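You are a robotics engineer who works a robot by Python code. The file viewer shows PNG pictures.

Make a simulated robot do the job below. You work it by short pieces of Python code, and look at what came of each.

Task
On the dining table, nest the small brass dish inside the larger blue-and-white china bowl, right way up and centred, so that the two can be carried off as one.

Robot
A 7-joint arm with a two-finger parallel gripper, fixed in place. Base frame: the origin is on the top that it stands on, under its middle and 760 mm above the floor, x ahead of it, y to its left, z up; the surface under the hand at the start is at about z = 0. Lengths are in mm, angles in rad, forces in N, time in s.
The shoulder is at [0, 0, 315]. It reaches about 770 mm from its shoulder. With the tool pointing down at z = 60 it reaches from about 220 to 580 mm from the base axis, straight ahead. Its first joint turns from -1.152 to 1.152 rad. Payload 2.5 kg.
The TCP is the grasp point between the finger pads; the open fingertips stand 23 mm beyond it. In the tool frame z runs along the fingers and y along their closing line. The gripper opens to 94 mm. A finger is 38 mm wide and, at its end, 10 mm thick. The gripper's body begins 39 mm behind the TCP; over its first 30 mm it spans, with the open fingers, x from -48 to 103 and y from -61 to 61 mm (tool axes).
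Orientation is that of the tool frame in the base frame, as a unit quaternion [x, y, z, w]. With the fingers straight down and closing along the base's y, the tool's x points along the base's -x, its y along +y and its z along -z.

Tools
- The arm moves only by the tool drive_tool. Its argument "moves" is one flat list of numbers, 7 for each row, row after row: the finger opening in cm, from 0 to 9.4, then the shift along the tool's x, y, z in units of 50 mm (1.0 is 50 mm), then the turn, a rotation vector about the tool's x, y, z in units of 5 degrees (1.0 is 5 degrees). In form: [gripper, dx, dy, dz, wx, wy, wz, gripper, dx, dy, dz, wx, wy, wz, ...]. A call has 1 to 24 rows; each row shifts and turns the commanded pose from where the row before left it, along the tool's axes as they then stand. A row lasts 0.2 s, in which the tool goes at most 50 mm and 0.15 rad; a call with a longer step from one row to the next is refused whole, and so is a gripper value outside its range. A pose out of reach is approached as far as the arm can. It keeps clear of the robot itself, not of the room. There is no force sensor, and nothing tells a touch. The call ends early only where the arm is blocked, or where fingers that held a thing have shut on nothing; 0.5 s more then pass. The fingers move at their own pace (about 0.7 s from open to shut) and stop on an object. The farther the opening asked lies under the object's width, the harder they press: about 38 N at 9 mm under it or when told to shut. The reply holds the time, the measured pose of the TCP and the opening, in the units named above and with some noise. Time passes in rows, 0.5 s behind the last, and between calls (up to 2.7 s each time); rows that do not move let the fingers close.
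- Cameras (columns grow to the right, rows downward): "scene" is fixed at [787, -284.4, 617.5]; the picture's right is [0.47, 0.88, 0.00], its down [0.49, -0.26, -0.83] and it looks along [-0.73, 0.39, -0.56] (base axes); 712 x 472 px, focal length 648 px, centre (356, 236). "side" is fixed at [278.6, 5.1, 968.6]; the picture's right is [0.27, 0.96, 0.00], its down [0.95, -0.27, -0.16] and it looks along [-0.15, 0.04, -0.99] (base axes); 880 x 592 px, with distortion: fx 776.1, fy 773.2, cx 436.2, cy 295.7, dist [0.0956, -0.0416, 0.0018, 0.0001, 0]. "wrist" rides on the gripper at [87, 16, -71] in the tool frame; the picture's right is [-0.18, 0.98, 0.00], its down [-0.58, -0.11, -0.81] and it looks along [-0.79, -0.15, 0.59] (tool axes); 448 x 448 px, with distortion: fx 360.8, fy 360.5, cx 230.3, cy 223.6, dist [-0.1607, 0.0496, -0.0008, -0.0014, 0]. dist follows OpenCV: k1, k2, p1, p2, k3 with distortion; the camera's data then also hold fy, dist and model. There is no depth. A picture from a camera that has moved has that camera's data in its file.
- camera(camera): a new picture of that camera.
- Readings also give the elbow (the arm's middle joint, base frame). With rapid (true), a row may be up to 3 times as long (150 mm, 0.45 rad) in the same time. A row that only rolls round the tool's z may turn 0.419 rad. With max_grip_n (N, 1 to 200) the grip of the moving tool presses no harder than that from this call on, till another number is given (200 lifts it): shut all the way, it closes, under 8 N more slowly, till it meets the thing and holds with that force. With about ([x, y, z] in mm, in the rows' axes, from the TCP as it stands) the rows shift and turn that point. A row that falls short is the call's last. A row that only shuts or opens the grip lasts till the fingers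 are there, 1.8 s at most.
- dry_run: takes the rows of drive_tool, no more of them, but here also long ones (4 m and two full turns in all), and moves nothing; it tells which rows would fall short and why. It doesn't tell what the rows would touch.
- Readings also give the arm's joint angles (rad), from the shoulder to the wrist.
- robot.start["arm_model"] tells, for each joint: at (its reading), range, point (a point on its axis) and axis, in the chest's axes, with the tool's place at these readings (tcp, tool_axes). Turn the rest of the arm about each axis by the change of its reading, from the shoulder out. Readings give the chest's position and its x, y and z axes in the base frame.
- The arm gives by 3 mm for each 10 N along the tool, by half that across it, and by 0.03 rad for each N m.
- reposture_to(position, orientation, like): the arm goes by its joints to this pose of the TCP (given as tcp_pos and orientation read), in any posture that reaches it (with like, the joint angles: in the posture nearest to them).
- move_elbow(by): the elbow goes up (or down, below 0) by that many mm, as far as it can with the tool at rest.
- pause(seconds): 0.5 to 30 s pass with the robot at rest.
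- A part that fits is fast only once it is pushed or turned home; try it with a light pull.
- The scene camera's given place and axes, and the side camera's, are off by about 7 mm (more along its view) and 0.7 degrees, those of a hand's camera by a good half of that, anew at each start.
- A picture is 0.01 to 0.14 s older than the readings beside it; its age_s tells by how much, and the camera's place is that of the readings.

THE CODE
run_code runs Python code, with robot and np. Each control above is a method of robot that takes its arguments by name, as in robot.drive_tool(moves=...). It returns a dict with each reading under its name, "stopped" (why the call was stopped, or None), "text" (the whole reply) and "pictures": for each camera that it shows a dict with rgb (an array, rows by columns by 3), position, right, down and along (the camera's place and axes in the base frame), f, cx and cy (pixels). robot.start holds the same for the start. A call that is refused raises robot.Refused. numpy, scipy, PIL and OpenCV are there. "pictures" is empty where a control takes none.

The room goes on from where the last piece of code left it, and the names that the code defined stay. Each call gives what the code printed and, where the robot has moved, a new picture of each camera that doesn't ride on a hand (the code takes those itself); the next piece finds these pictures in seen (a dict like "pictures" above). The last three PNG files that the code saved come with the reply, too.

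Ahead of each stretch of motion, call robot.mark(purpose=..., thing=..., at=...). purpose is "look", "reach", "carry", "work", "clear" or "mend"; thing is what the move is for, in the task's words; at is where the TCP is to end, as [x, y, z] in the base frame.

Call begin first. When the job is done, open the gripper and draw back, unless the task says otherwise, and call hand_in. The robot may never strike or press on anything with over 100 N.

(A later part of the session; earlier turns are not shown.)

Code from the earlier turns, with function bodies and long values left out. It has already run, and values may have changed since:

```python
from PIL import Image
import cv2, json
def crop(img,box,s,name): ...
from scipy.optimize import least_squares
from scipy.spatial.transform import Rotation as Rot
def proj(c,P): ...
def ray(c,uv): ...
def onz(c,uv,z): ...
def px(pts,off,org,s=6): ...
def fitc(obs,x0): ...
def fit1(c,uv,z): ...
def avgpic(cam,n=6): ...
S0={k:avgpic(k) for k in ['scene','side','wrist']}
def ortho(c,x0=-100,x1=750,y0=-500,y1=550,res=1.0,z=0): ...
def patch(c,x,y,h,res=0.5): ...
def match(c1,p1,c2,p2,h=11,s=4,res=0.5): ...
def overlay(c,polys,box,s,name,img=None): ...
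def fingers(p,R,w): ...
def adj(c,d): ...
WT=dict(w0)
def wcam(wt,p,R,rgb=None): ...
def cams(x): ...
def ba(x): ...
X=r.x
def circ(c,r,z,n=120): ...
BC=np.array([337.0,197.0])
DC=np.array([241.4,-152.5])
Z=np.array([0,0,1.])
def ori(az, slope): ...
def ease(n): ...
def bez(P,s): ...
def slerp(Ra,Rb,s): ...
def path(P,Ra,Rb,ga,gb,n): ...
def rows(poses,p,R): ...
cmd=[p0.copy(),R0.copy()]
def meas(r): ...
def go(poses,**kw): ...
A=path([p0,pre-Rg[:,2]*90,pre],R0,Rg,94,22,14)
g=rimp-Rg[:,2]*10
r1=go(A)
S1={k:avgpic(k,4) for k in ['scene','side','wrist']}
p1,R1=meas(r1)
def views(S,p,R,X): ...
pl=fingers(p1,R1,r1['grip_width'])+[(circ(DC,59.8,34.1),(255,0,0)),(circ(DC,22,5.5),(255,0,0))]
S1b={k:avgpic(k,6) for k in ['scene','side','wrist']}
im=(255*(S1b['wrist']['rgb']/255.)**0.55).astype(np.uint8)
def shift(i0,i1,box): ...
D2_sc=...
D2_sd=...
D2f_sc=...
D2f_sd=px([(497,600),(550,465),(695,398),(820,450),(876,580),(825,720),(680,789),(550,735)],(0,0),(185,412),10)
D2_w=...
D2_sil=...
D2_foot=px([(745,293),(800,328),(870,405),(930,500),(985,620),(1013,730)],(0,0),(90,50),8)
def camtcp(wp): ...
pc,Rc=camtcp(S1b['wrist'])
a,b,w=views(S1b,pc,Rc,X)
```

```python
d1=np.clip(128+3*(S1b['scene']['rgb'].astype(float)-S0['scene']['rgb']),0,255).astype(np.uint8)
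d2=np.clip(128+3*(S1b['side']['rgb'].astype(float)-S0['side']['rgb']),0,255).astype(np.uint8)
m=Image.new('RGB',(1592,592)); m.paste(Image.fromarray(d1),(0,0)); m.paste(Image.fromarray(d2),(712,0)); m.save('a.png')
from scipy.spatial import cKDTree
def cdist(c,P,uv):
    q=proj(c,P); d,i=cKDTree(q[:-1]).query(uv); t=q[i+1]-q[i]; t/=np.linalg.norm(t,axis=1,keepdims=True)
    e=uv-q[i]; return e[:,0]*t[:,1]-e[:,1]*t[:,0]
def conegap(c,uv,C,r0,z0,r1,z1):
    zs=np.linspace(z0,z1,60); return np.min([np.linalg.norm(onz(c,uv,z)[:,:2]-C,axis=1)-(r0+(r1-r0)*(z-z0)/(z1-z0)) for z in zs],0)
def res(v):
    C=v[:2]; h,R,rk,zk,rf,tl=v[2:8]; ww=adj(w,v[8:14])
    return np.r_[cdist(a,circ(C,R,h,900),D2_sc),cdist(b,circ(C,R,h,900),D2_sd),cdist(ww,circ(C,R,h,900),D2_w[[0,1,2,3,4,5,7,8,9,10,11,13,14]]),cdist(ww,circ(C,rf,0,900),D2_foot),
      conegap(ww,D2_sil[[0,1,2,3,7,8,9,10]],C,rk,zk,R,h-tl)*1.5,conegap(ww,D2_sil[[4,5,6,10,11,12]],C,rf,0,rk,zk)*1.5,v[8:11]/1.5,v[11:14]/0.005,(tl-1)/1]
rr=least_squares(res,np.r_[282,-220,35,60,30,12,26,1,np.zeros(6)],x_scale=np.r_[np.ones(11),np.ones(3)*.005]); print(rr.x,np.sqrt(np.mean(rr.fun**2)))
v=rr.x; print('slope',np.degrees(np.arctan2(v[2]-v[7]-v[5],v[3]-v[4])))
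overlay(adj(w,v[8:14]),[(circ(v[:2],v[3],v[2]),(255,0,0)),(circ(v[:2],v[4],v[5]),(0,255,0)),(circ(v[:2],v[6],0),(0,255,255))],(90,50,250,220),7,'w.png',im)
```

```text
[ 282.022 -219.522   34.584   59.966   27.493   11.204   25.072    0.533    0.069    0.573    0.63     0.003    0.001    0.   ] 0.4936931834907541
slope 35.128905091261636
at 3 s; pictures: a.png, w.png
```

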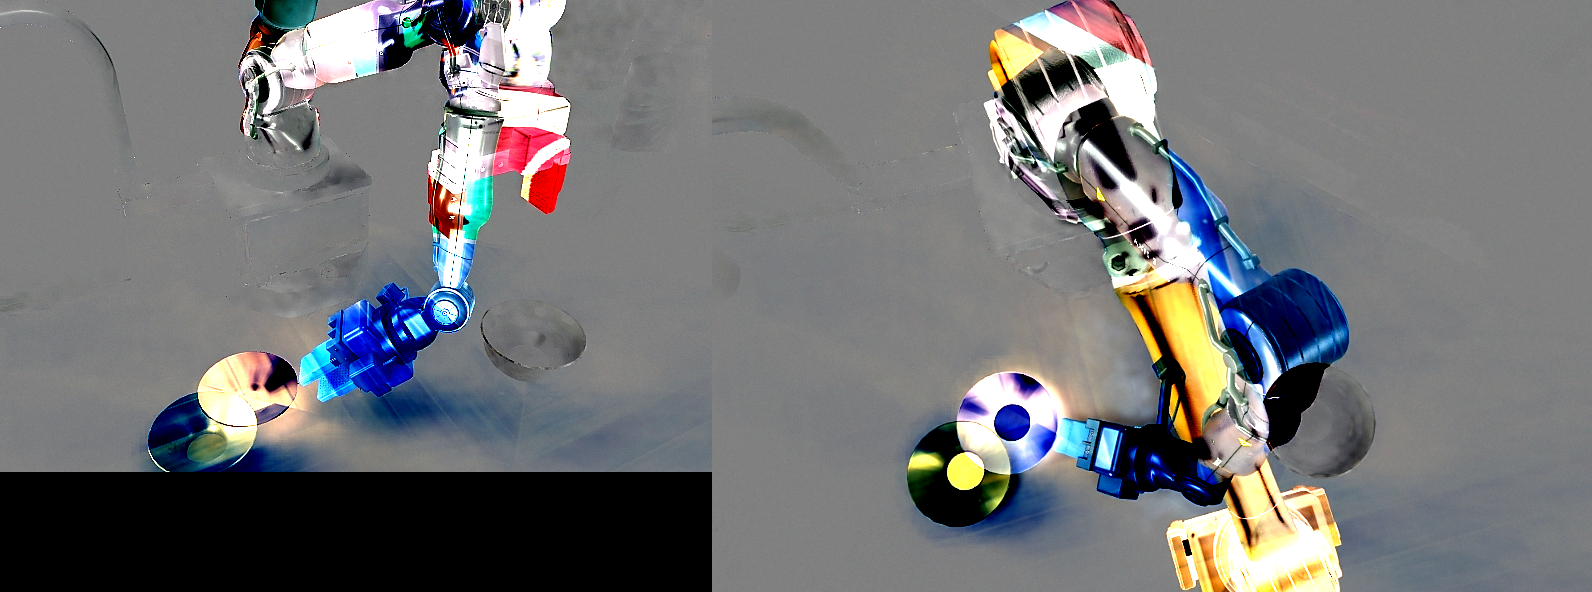

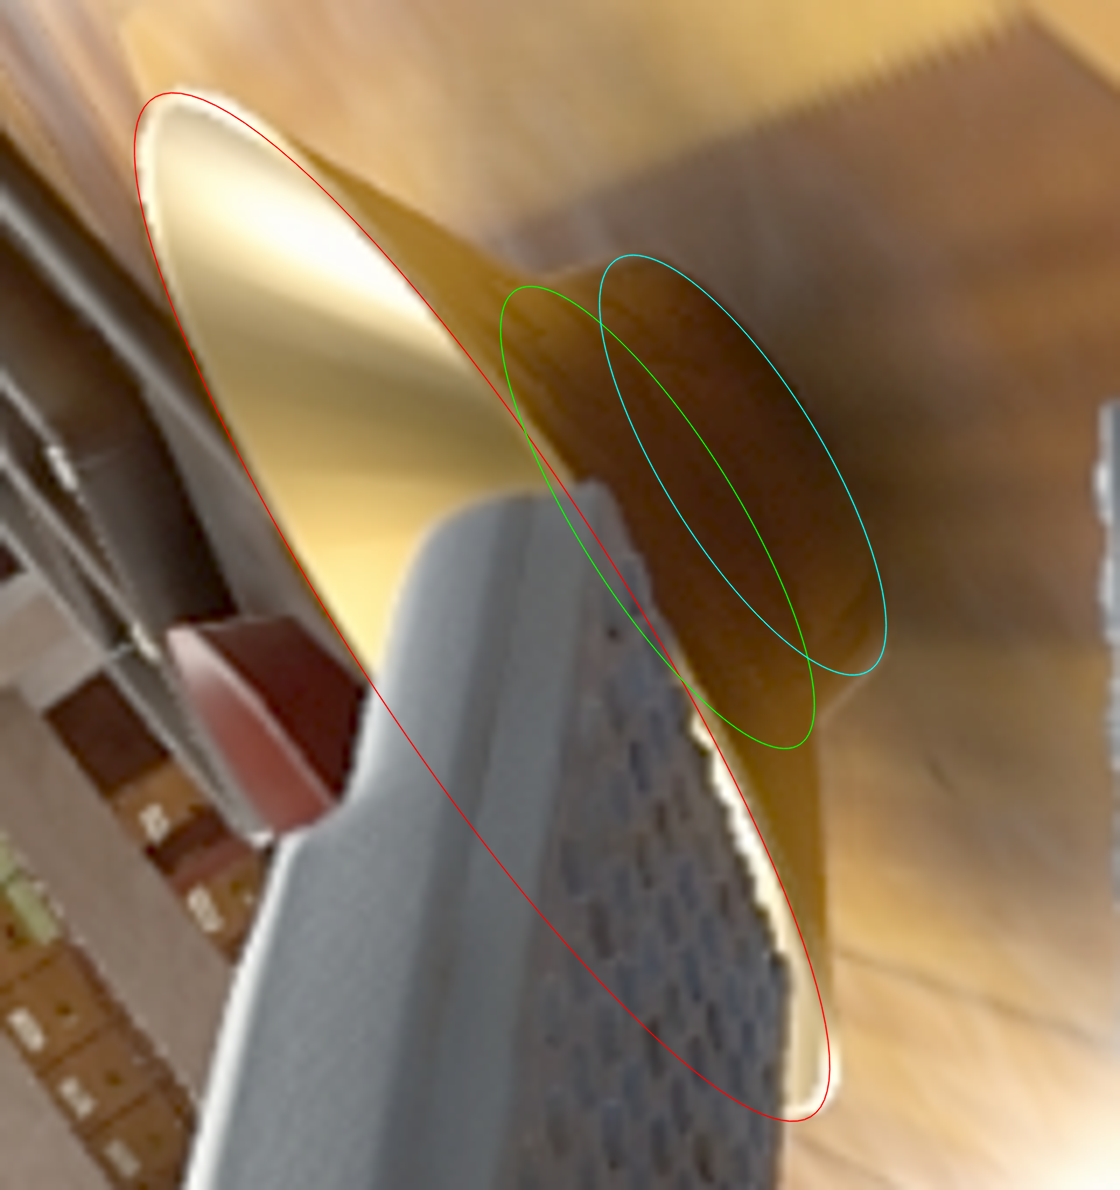

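```python
DC=v[:2].copy()
bowl_poly=np.array([(0,6.5),(27,6.5),(38,12),(48,19),(53,23.5),(56,28),(58,34),(60,43),(62.5,55),(66.2,55),(63,40),(58.5,24),(50,15),(30,4),(30,0),(0,0)],float)
dish_poly=np.array([(0,4),(22,4),(26,12.5),(58.5,35.3),(60,34.2),(27.5,11.2),(25,0),(0,0)],float)
def sdf2(poly,q):
    A=poly[:-1]; B=poly[1:]; e=B-A
    t=np.clip(((q[:,None]-A)*e).sum(2)/(e*e).sum(1),0,1); dv=q[:,None]-(A+t[...,None]*e); d=np.linalg.norm(dv,axis=2); i=d.argmin(1); k=np.arange(len(q))
    cr=((A[:,1]>q[:,1:])!=(B[:,1]>q[:,1:]))&(q[:,:1]<A[:,0]+e[:,0]*(q[:,1:]-A[:,1])/np.where(e[:,1]==0,1e-9,e[:,1]))
    s=np.where(cr.sum(1)%2==1,-1,1); return s*d[k,i], s[:,None]*dv[k,i]/(d[k,i][:,None]+1e-12)
def sdf3(poly,P): return sdf2(poly,np.c_[np.hypot(P[:,0],P[:,1]),P[:,2]])[0]
th=np.linspace(0,np.pi,37)
ring=lambda r,z:np.c_[r*np.cos(th),r*np.sin(th),np.full(len(th),z)]
dpts=np.vstack([ring(60,34.4),ring(25,0),ring(57,32.1),ring(54,30),ring(50,27.1),ring(45,23.6)])
def fpts(yin):
    L=[(x,yin+y,z) for x in (0,10,19) for y,z in [(0,23),(5,23),(10,23),(10,20),(10,16),(10,12),(10,8),(13,5),(13,0),(13,-6),(13,-12),(13,-20)]]
    return np.array(L,float)
def Ry(phi): return Rot.from_rotvec([0,-np.radians(phi),0]).as_matrix()  # raises +x side
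Rd=ori(0,35)
for d in (8,10,12,14,17):
    tcp=np.array([60,0,34.2])-Rd[:,1]*1.5-Rd[:,2]*(23-d)
    F=tcp+fpts(4.5)@Rd.T
    for phi in (0,10,15,20,24,28,32):
        best=None
        Dp=(dpts-[0,0,34.4])@Ry(phi).T; Fp=(F-[0,0,34.4])@Ry(phi).T
        for x in np.arange(-8,12,1.):
            z=80
            while z>35:
                g1=sdf3(bowl_poly,Dp+[x,0,z]).min(); g2=sdf3(bowl_poly,Fp+[x,0,z]).min()-1
                if min(g1,g2)<0.1: break
                z-=max(min(g1,g2),0.3)
            if best is None or z<best[1]: best=(x,z,g1,g2+1,sdf3(bowl_poly,Dp[37:74]+[x,0,z]).min())
        print(d,phi,np.round(best,1))
```

```text
8 0 [10.  63.2  2.7  1.  15.5]
8 10 [11.  53.5  0.3  1.   7.7]
8 15 [ 9.  50.9 -0.1  1.8  4.7]
8 20 [ 5.  47.2 -0.2  1.4 -0.2]
8 24 [ 2.  48.  -0.1  3.6 -0.1]
8 28 [ 8.  48.5 -0.1  8.9 -0.1]
8 32 [10.  48.7 -0.2 13.4 -0.2]
10 0 [11.  64.4  2.6  1.  15.9]
10 10 [10.  55.   1.2  1.   9.5]
10 15 [11.  52.1 -0.2  2.5  5.9]
10 20 [ 7.  48.4  0.4  1.   1. ]
10 24 [ 2.  48.  -0.1  1.9 -0.1]
10 28 [ 8.  48.5 -0.1  6.9 -0.1]
10 32 [10.  48.7 -0.2 11.4 -0.2]
12 0 [-8.  67.   6.5  1.  19.7]
12 10 [11.  56.4  2.   1.  10.1]
12 15 [11.  52.3  0.   1.5  6.1]
12 20 [ 9.  50.   0.2  0.9  2.6]
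12 24 [ 8.  48.1  0.   1.7  0. ]
12 28 [ 8.  48.5 -0.1  5.  -0.1]
12 32 [10.  48.7 -0.2  9.5 -0.2]
14 0 [-7.  66.8  7.1  0.8 20.2]
14 10 [ 9.  61.3  5.6  1.  15.1]
14 15 [ 9.  56.5  2.4  1.  10.3]
14 20 [11.  51.6  0.2  0.9  4.2]
14 24 [ 9.  48.5  0.   1.6  0.4]
14 28 [ 8.  48.5 -0.1  3.1 -0.1]
14 32 [10.  48.7 -0.2  7.5 -0.2]
17 0 [-8.  68.7  7.9  1.  21.2]
17 10 [-1.  62.   1.7  1.  17.3]
17 15 [-1.  56.9  0.7  1.1 10.7]
17 20 [-1.  52.9  0.1  1.2  5.5]
17 24 [ 0.  50.6 -0.   1.3  2.5]
17 28 [10.  48.8  0.1  1.   0.2]
17 32 [10.  48.7 -0.2  4.6 -0.2]
at 3 s; pictures: none, as the robot has not moved
```

```python
import time
from scipy.ndimage import map_coordinates
def mkgrid(poly):
    full=np.vstack([poly,(poly[::-1]*[-1,1])[1:]])
    rr_,zz=np.meshgrid(np.arange(0,100,.2),np.arange(-10,100,.2),indexing='ij')
    q=np.c_[rr_.ravel()+1e-4,zz.ravel()+1e-4]; out=[sdf2(full,c) for c in np.array_split(q,20)]
    return np.concatenate([o[0] for o in out]).reshape(rr_.shape),np.vstack([o[1] for o in out]).reshape(*rr_.shape,2)
GB=mkgrid(bowl_poly); GD=mkgrid(dish_poly)
def look(G,P):
    r=np.hypot(P[:,0],P[:,1])+1e-9; i=np.clip(np.round(r/.2).astype(int),0,499); j=np.clip(np.round((P[:,2]+10)/.2).astype(int),0,549)
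    n=G[1][i,j]; d=G[0][i,j]+n[:,0]*(r-i*.2)+n[:,1]*(P[:,2]+10-j*.2)
    return d,np.c_[n[:,0]*P[:,0]/r,n[:,0]*P[:,1]/r,n[:,1]]
rimD=ring(60,34.3); footD=ring(25,0); rimB=ring(62.5,55)
def sim(x,z,phi,mu,fing,T=1.0,dt=0.002,muf=1.0):
    com=np.array([0,0,15.]); I=30**2; ph=np.radians(phi)
    Rm=lambda a:np.array([[np.cos(a),0,-np.sin(a)],[0,1,0],[np.sin(a),0,np.cos(a)]])
    c=np.array([x,0,z])+Rm(ph)@(com-[0,0,34.4]); V=np.zeros(3); vmax=0; Mi=np.array([1,1,1/I])
    for k in range(int(T/dt)):
        R=Rm(ph); cs=[]
        P=(np.vstack([rimD,footD])-com)@R.T+c; d,n=look(GB,P)
        for s0,s1 in ((0,10),(10,19),(19,28),(28,37),(37,55),(55,74)):
            i=s0+d[s0:s1].argmin(); cs.append((P[i],n[i],d[i],mu,np.zeros(3)))
        d,n=look(GD,(rimB-c)@R+com); i=d.argmin(); cs.append((rimB[i],-R@n[i],d[i],mu,np.zeros(3)))
        tip,Rf=fing(k*dt); vf=(fing(k*dt+dt)[0]-tip)/dt
        d,n=look(GD,((tip-c)@R+com)[None]); cs.append((tip,-R@n[0],d[0],muf,vf))
        e=P[0]-tip
        if e@Rf[:,2]<0 and -e@Rf[:,1]>-1: cs.append((P[0],-Rf[:,1],-e@Rf[:,1],muf,vf))
        V[1]-=9810*dt; L=[]
        for p,n,d,m_,vb in cs:
            if d>1.5: continue
            r=p-c; s=np.hypot(n[0],n[2])+1e-9; J=lambda a:np.array([a[0],a[2],r[0]*a[2]-r[2]*a[0]])
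            t1=np.array([-n[2],0,n[0]])/s; t2=np.cross(n,t1)
            L.append([J(n),J(t1),J(t2),n@vb-(d/dt if d>0 else 0.1*d/dt),t1@vb,m_,np.zeros(3)])
        for it in range(15):
            for Jn,J1,J2,bn,b1,m_,lam in L:
                l=max(0,lam[0]+(bn-Jn@V)/max(Jn@(Mi*Jn),0.3)); V+=Mi*Jn*(l-lam[0]); lam[0]=l
                w_=max(J1@(Mi*J1),J2@(Mi*J2)); l1=lam[1]+(b1-J1@V)/w_; l2=lam[2]-(J2@V)/w_; s=min(1,m_*l/(np.hypot(l1,l2)+1e-12))
                V+=Mi*(J1*(l1*s-lam[1])+J2*(l2*s-lam[2])); lam[1]=l1*s; lam[2]=l2*s
        c=c+np.array([V[0],0,V[1]])*dt; ph+=V[2]*dt; vmax=max(vmax,np.hypot(V[0],V[1]))
    return np.round([*(c+Rm(ph)@([0,0,34.4]-com))[[0,2]],np.degrees(ph),vmax],1)
t0=time.time()
for d,phi,x in [(11,10,-1),(11,14,-1),(11,17,-1),(11,20,1),(11,24,2)]:
    tcp=np.array([60,0,34.2])-Rd[:,1]*1.5-Rd[:,2]*(23-d); F=tcp+fpts(4.5)@Rd.T
    Dp=(dpts-[0,0,34.4])@Ry(phi).T; Fp=(F-[0,0,34.4])@Ry(phi).T; z=80
    while min(look(GB,Dp+[x,0,z])[0].min(),look(GB,Fp+[x,0,z])[0].min()-1)>0.1: z-=0.2
    Rf=Ry(phi)@Rd; tip0=Ry(phi)@(np.array([60,0,-0.2])+Rd[:,2]*d)+[x,0,z]
    fing=lambda t:(tip0+Rf[:,1]*min(3,t*60)-Rf[:,2]*max(0,t-0.15)*50,Rf)
    print(d,phi,x,round(z,1),'gap',look(GB,Dp+[x,0,z])[0].min().round(1),[sim(x,z,phi,mu,fing,0.8) for mu in (0.25,0.45,0.8)],round(time.time()-t0))
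```

```text
11 10 -1 62.8 gap 1.8 [array([  0.8,  43.1,   3.5, 299.5]), array([  5.8,  46.5,  16.1, 286.3]), array([  5.6,  46.4,  15.7, 286.3])] 1
11 14 -1 58.6 gap 1.0 [array([  0.8,  43.1,   3.5, 262.1]), array([  5.8,  46.5,  16.1, 230. ]), array([  5.6,  46.4,  15.7, 225.3])] 3
11 17 -1 55.4 gap 0.5 [array([  0.8,  43.1,   3.5, 232.5]), array([  5.8,  46.5,  16.1, 198.8]), array([  6. ,  46.3,  15.3, 168.6])] 4
11 20 1 52.2 gap 1.1 [array([  0.8,  43.1,   3.5, 248.6]), array([  5.3,  46.2,  15.1, 248.6]), array([  5.1,  46.1,  14.6, 248.6])] 5
11 24 2 48.0 gap -0.1 [array([  0.8,  43.1,   3.4, 103.4]), array([  6.4,  46.9,  17.8, 101.8]), array([  6.5,  46.9,  17.8, 101.8])] 7
at 3 s; pictures: none, as the robot has not moved
```

```python
AZ=66; U=np.array([np.cos(np.radians(AZ)),np.sin(np.radians(AZ)),0])
Rg=ori(AZ,35)
g=np.r_[DC,34.1]+60*U-Rg[:,1]*1.8-Rg[:,2]*11+Z*0.6
A=path([cmd[0],g-Rg[:,2]*48,g-Rg[:,2]*30,g],cmd[1],Rg,22,18,9)
for q,S,_ in A: print((Rg.T@(q-g)).round(1))
robot.mark(purpose='reach',thing='small brass dish',at=[float(x) for x in g])
r2=go(A)
def look_all(n=4):
    S={k:avgpic(k,n) for k in ['scene','side','wrist']}
    p,R=camtcp(S['wrist']); return S,p,R,views(S,p,R,X)
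def around(c,P,hw,hh):
    u=proj(c,P)[0].round().astype(int); return (int(u[0]-hw),int(u[1]-hh),int(u[0]+hw),int(u[1]+hh))
S2,p2,R2,(a,b,w)=look_all(); print(p2-g)
pl=fingers(p2,R2,r2['grip_width'])+[(circ(DC,60,34.6),(255,0,0)),(circ(DC,25,0),(0,255,255))]
overlay(w,pl,(0,0,448,448),3,'w.png'); overlay(b,pl,around(b,g-U*30,110,80),6,'b.png')
```

```text
[ 54.7  24.4 -68. ]
[ 46.5  20.8 -64.8]
[ 34.8  15.6 -59.5]
[ 21.6   9.6 -51.8]
[  9.4   4.2 -40.9]
[  2.2   1.  -26.7]
[  0.2   0.1 -13.1]
[ 0.   0.  -3.6]
[0. 0. 0.]
t: 5.6
tcp_pos: [310.3, -158.6, 41.4]
orientation: [0.185, 0.867, -0.453, -0.096]
grip_width: 19.9
joint angles: [-0.318, 1.182, -0.459, 1.836, -0.628, 0.756, 1.035]
elbow: [278.3, 77.3, 405.6]
joints allow a turn about the tool's z of: [3.142, -4.363]
chest position: [-0.1, 0.1, 315.1]
chest axes: [[1.0, 0.0, 0.0], [0.0, 1.0, 0.0], [0.0, 0.0, 1.0]]
stopped None err [ 0.629 -1.179 -1.084] [0.159 0.008 0.086]
[-0.742 -0.077 -0.831]
at 6 s; pictures: scene, side, w.png, b.png
```

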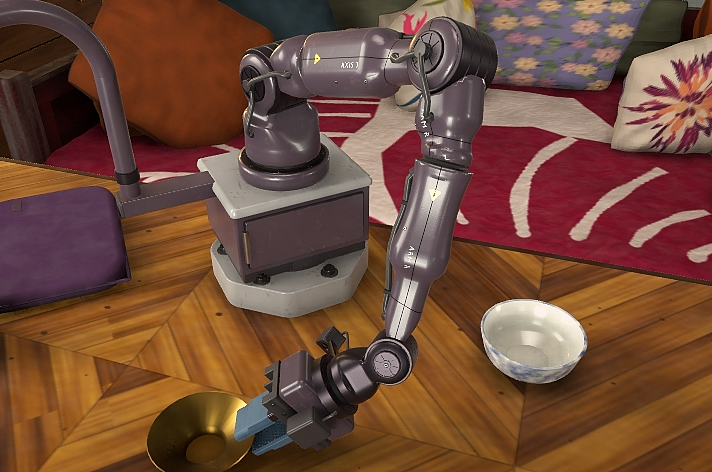

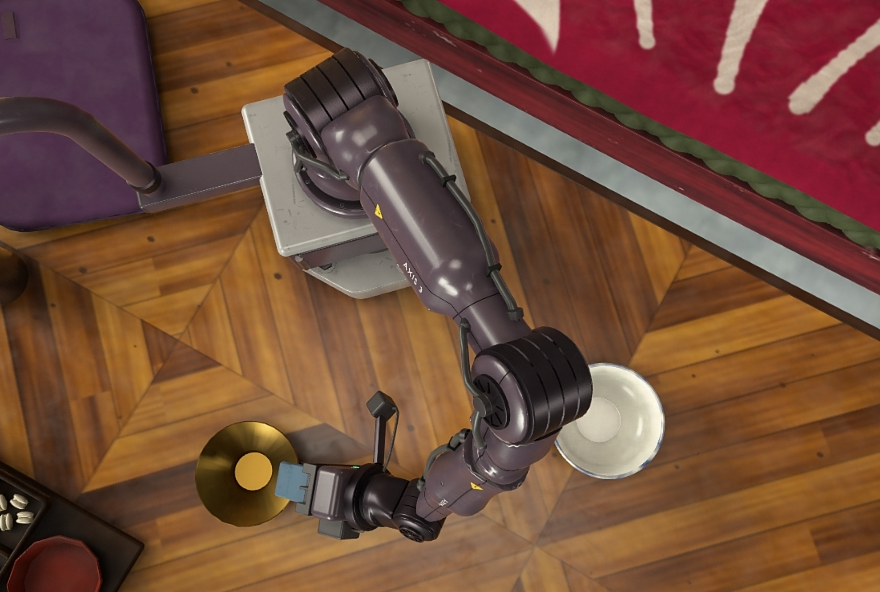

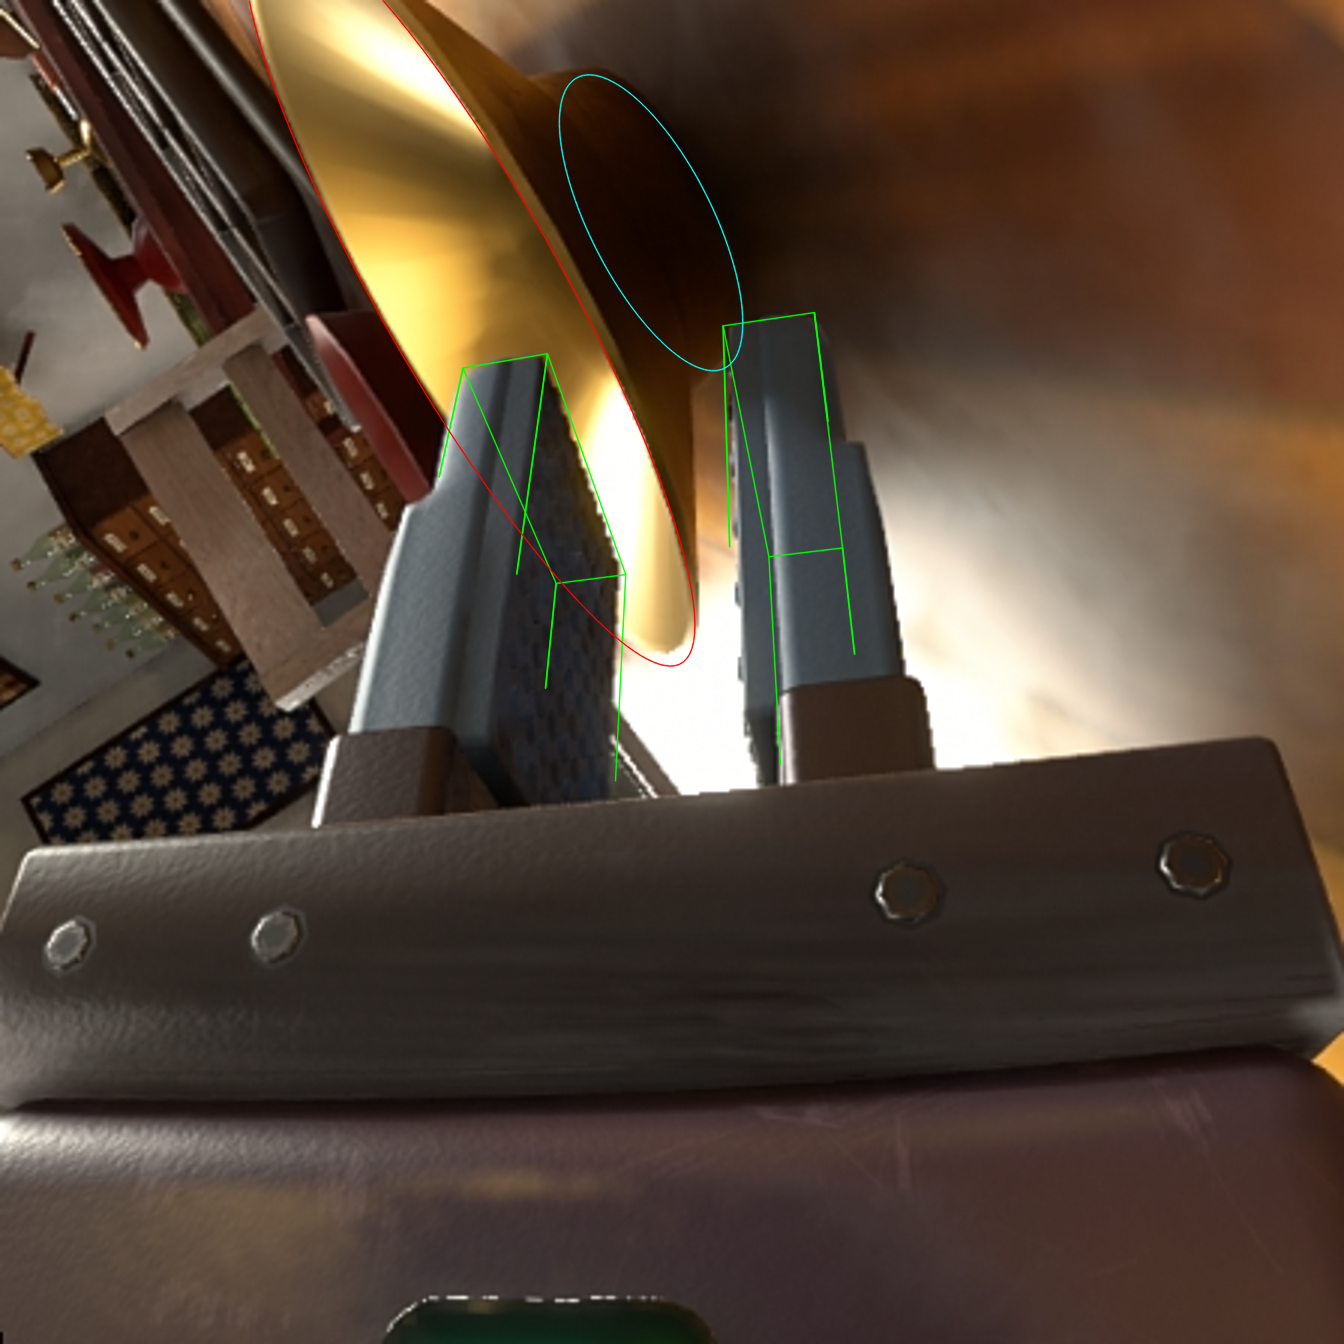

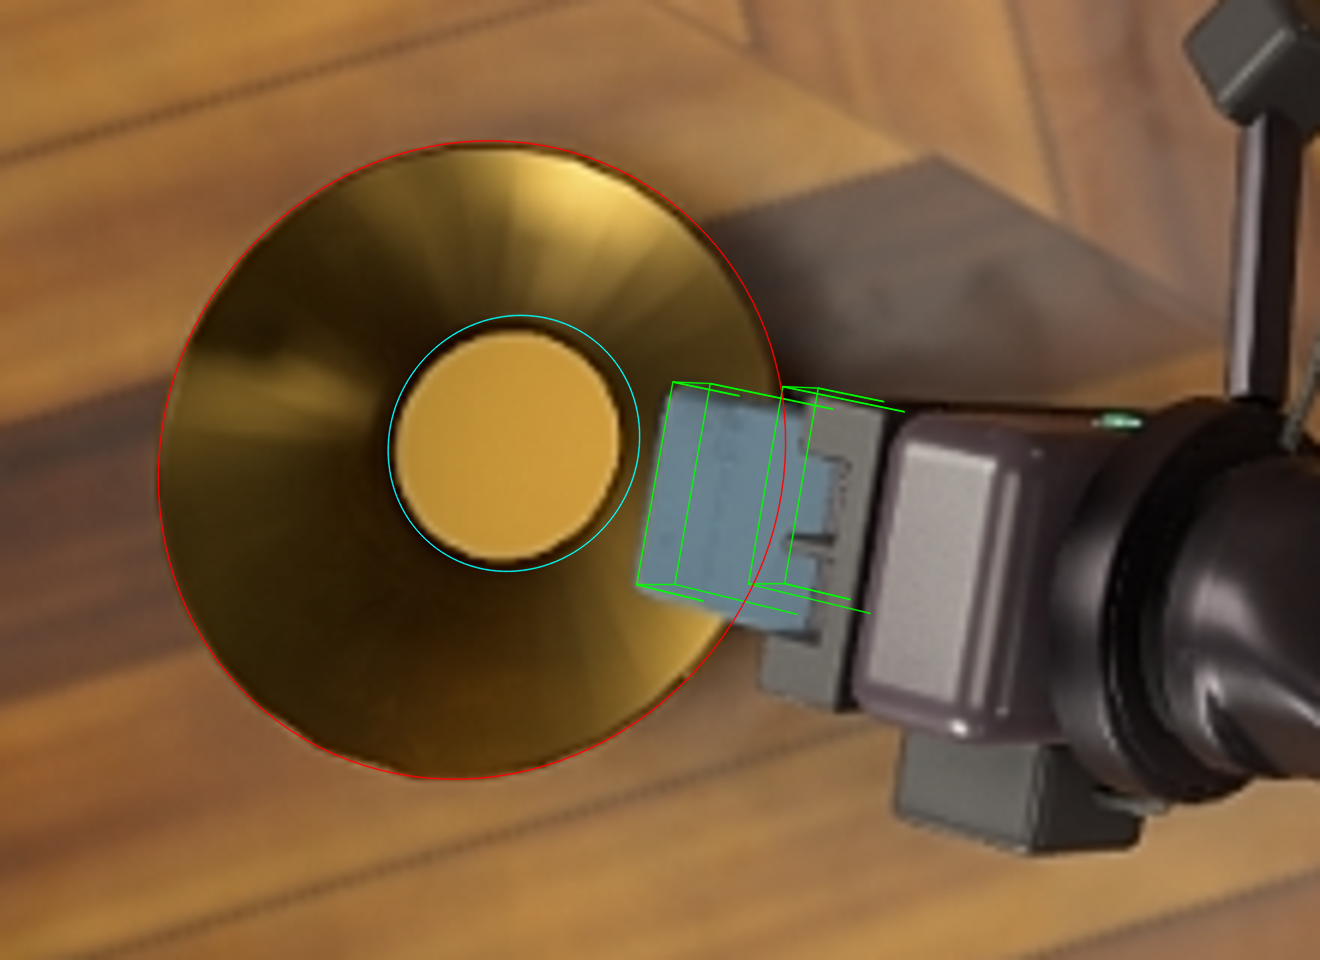

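```python
r3=go([(cmd[0],cmd[1],0)])
S3,p3,R3,(a,b,w)=look_all(); print(p3-g)
pl=fingers(p3,R3,r3['grip_width'])+[(circ(DC,60,34.6),(255,0,0)),(circ(DC,25,0),(0,255,255)),(circ(BC,66.2,54.8),(255,0,0))]
overlay(w,pl,(0,0,448,448),3,'w.png'); overlay(b,pl,(180,340,700,560),3,'b.png'); overlay(a,pl,(130,280,610,472),3,'a.png')
```

```text
t: 6.2
tcp_pos: [310.4, -158.4, 41.8]
orientation: [0.184, 0.867, -0.454, -0.096]
grip_width: 4.7
joint angles: [-0.318, 1.182, -0.457, 1.836, -0.628, 0.759, 1.033]
elbow: [278.3, 77.3, 405.6]
joints allow a turn about the tool's z of: [3.142, -4.363]
chest position: [-0.1, 0.1, 315.1]
chest axes: [[1.0, 0.0, 0.0], [0.0, 1.0, 0.0], [0.0, 0.0, 1.0]]
stopped None err [ 0.729 -0.979 -0.684] [ 0.27  -0.065 -0.003]
[-0.608  0.178 -0.394]
at 6 s; pictures: scene, side, w.png, b.png, a.png
```

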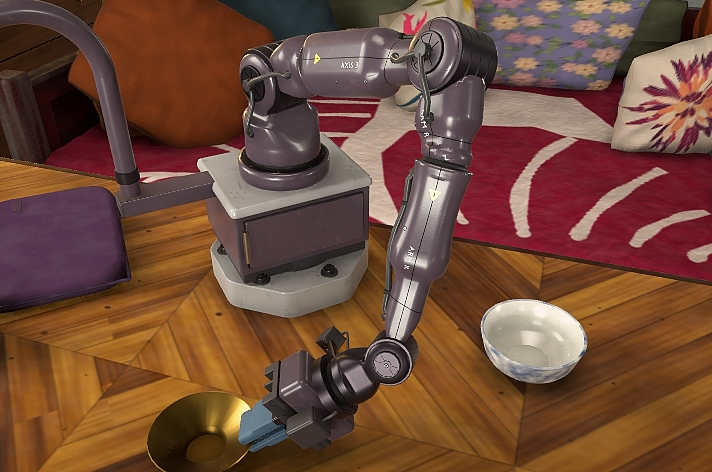

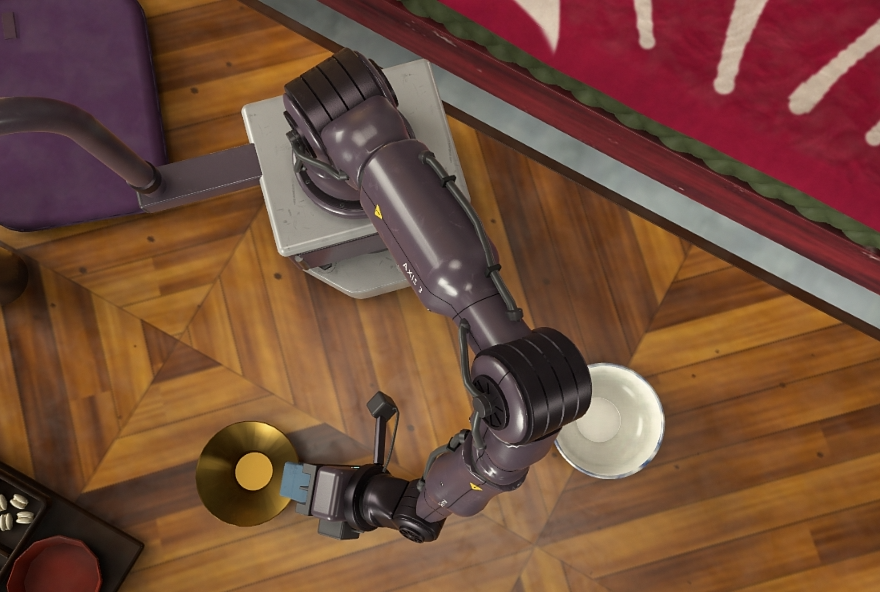

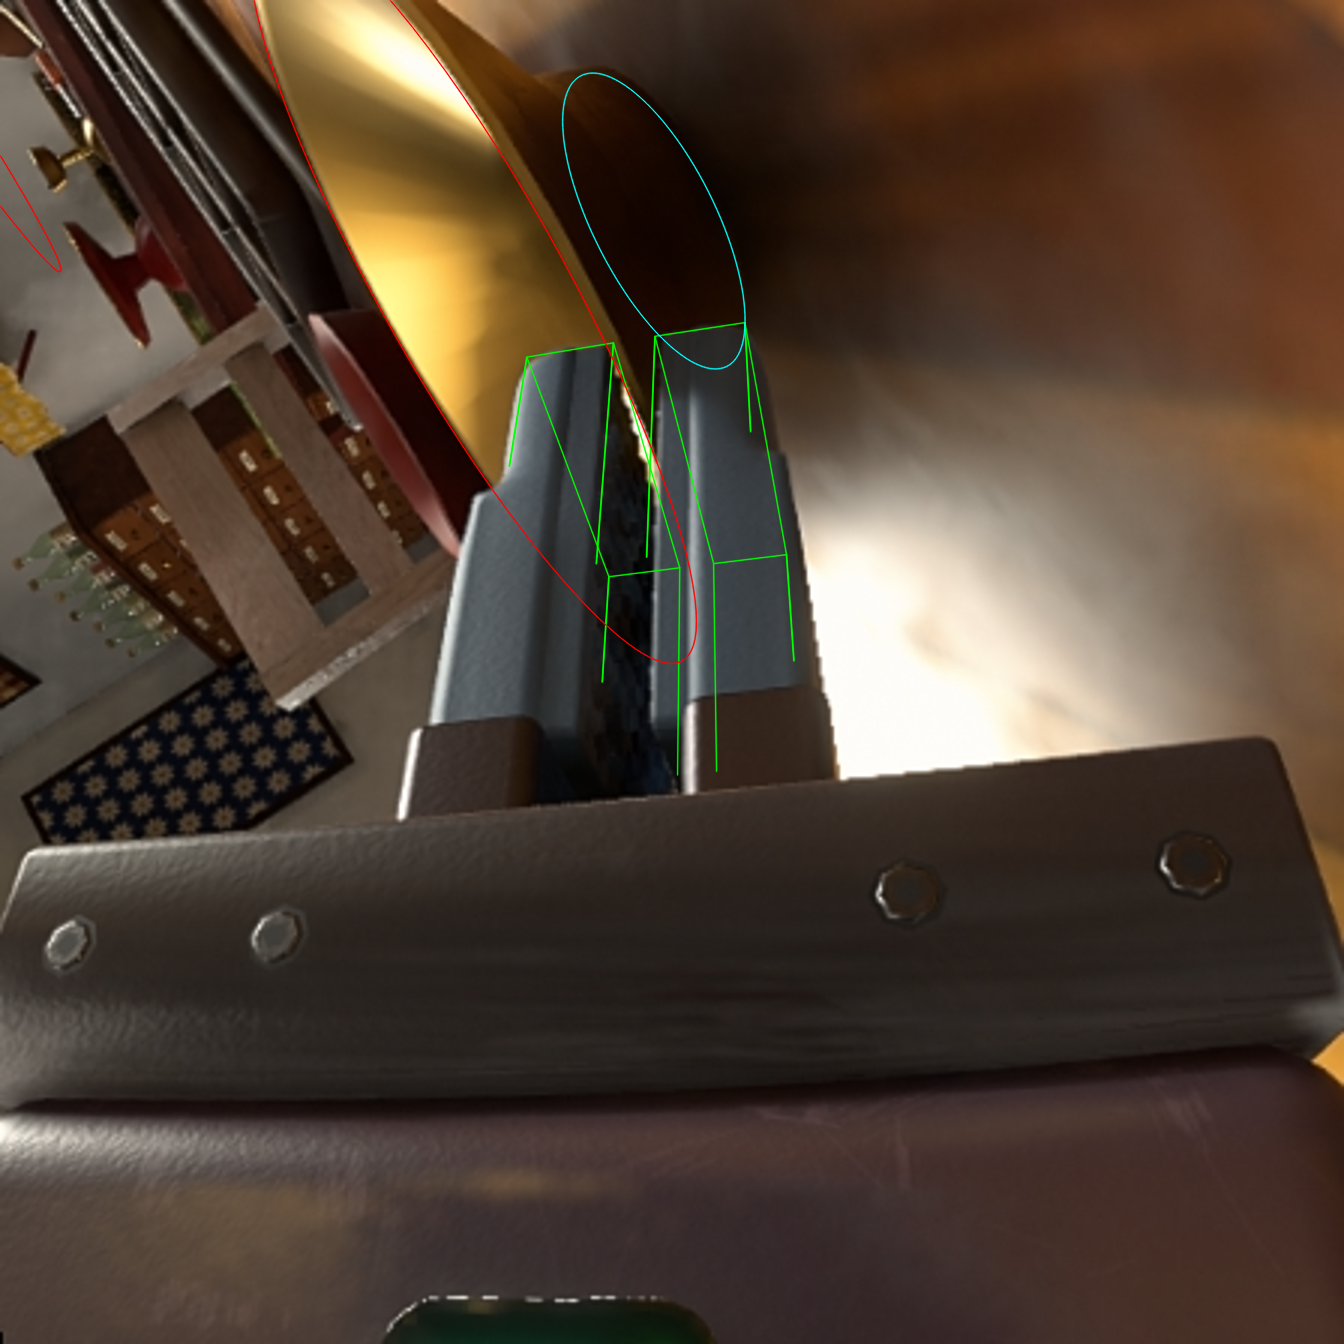

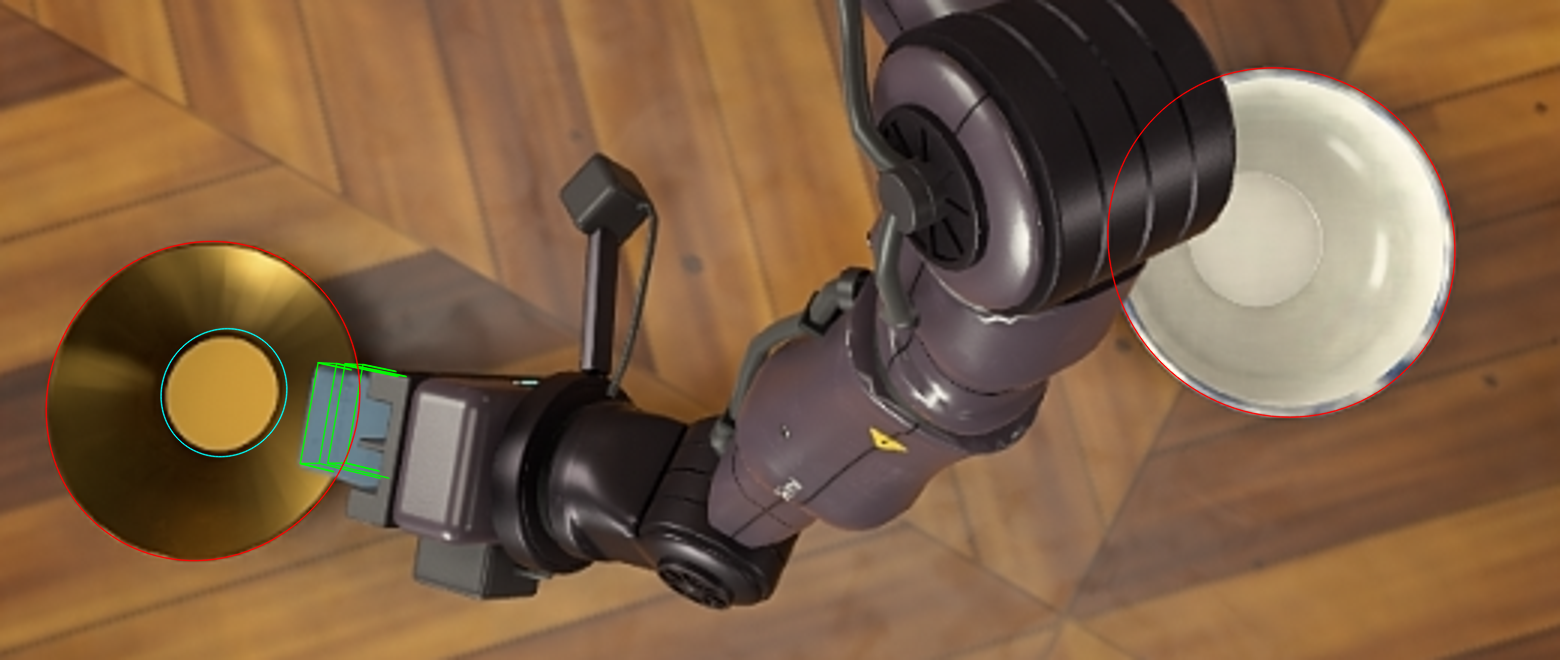

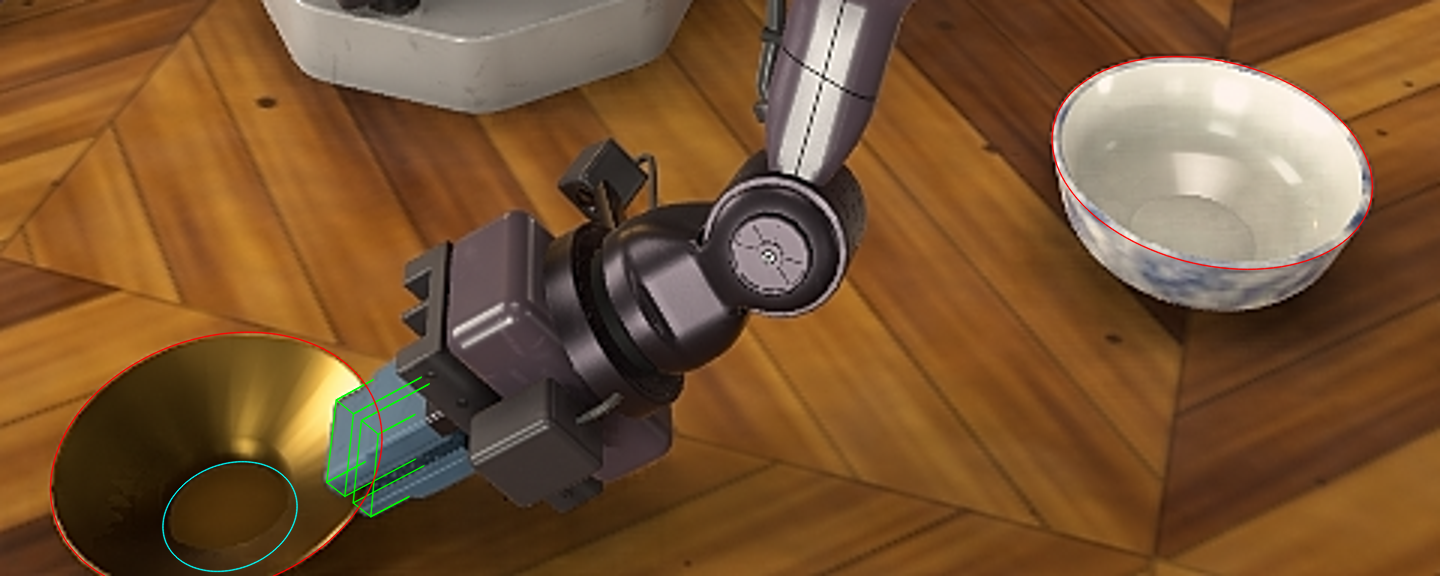

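```python
cT=R3.T@(np.r_[DC,34.5]-p3); nT=R3.T@Z; print(cT,nT)
AZ2=75; U2=np.array([np.cos(np.radians(AZ2)),np.sin(np.radians(AZ2)),0])
Rp=ori(AZ2,35+20); hov=np.r_[BC,104]+2*U2-Rp@cT; print(hov)
robot.mark(purpose='carry',thing='small brass dish',at=[float(x) for x in hov-Z*54])
r4=go(path([cmd[0],cmd[0]+Z*25,cmd[0]+[1,6,42]],cmd[1],ori(AZ,36),0,0,5))
S4,p4,R4,(a,b,w)=look_all()
def circ3(c,n,r,off=0,N=120):
    n=n/np.linalg.norm(n); e1=np.cross(n,[1,0,0.]); e1/=np.linalg.norm(e1); e2=np.cross(n,e1); t=np.linspace(0,2*np.pi,N)[:,None]
    return c+n*off+r*(np.cos(t)*e1+np.sin(t)*e2)
def dishpl(c,n): return [(circ3(c,n,60),(255,0,0)),(circ3(c,n,25,-34.5),(0,255,255)),(circ3(c,n,22,-28.5),(255,0,255))]
pl=dishpl(p4+R4@cT,R4@nT)
overlay(w,pl,(0,0,448,448),3,'w.png'); overlay(a,pl,around(a,p4+R4@cT,110,80),6,'a.png')
```

```text
[ -0.584 -32.485  60.099] [ 0.002 -0.821 -0.57 ]
[352.763 258.084 134.598]
t: 7.7
tcp_pos: [311.0, -150.8, 84.3]
orientation: [0.186, 0.871, -0.446, -0.094]
grip_width: 4.7
joint angles: [-0.342, 1.04, -0.476, 1.913, -0.63, 0.794, 0.984]
elbow: [261.1, 78.6, 444.6]
joints allow a turn about the tool's z of: [3.316, -4.363]
chest position: [-0.1, 0.1, 315.1]
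chest axes: [[1.0, 0.0, 0.0], [0.0, 1.0, 0.0], [0.0, 0.0, 1.0]]
stopped None err [ 0.329  0.621 -0.184] [ 0.204 -0.036  0.127]
at 8 s; pictures: scene, side, w.png, a.png
```

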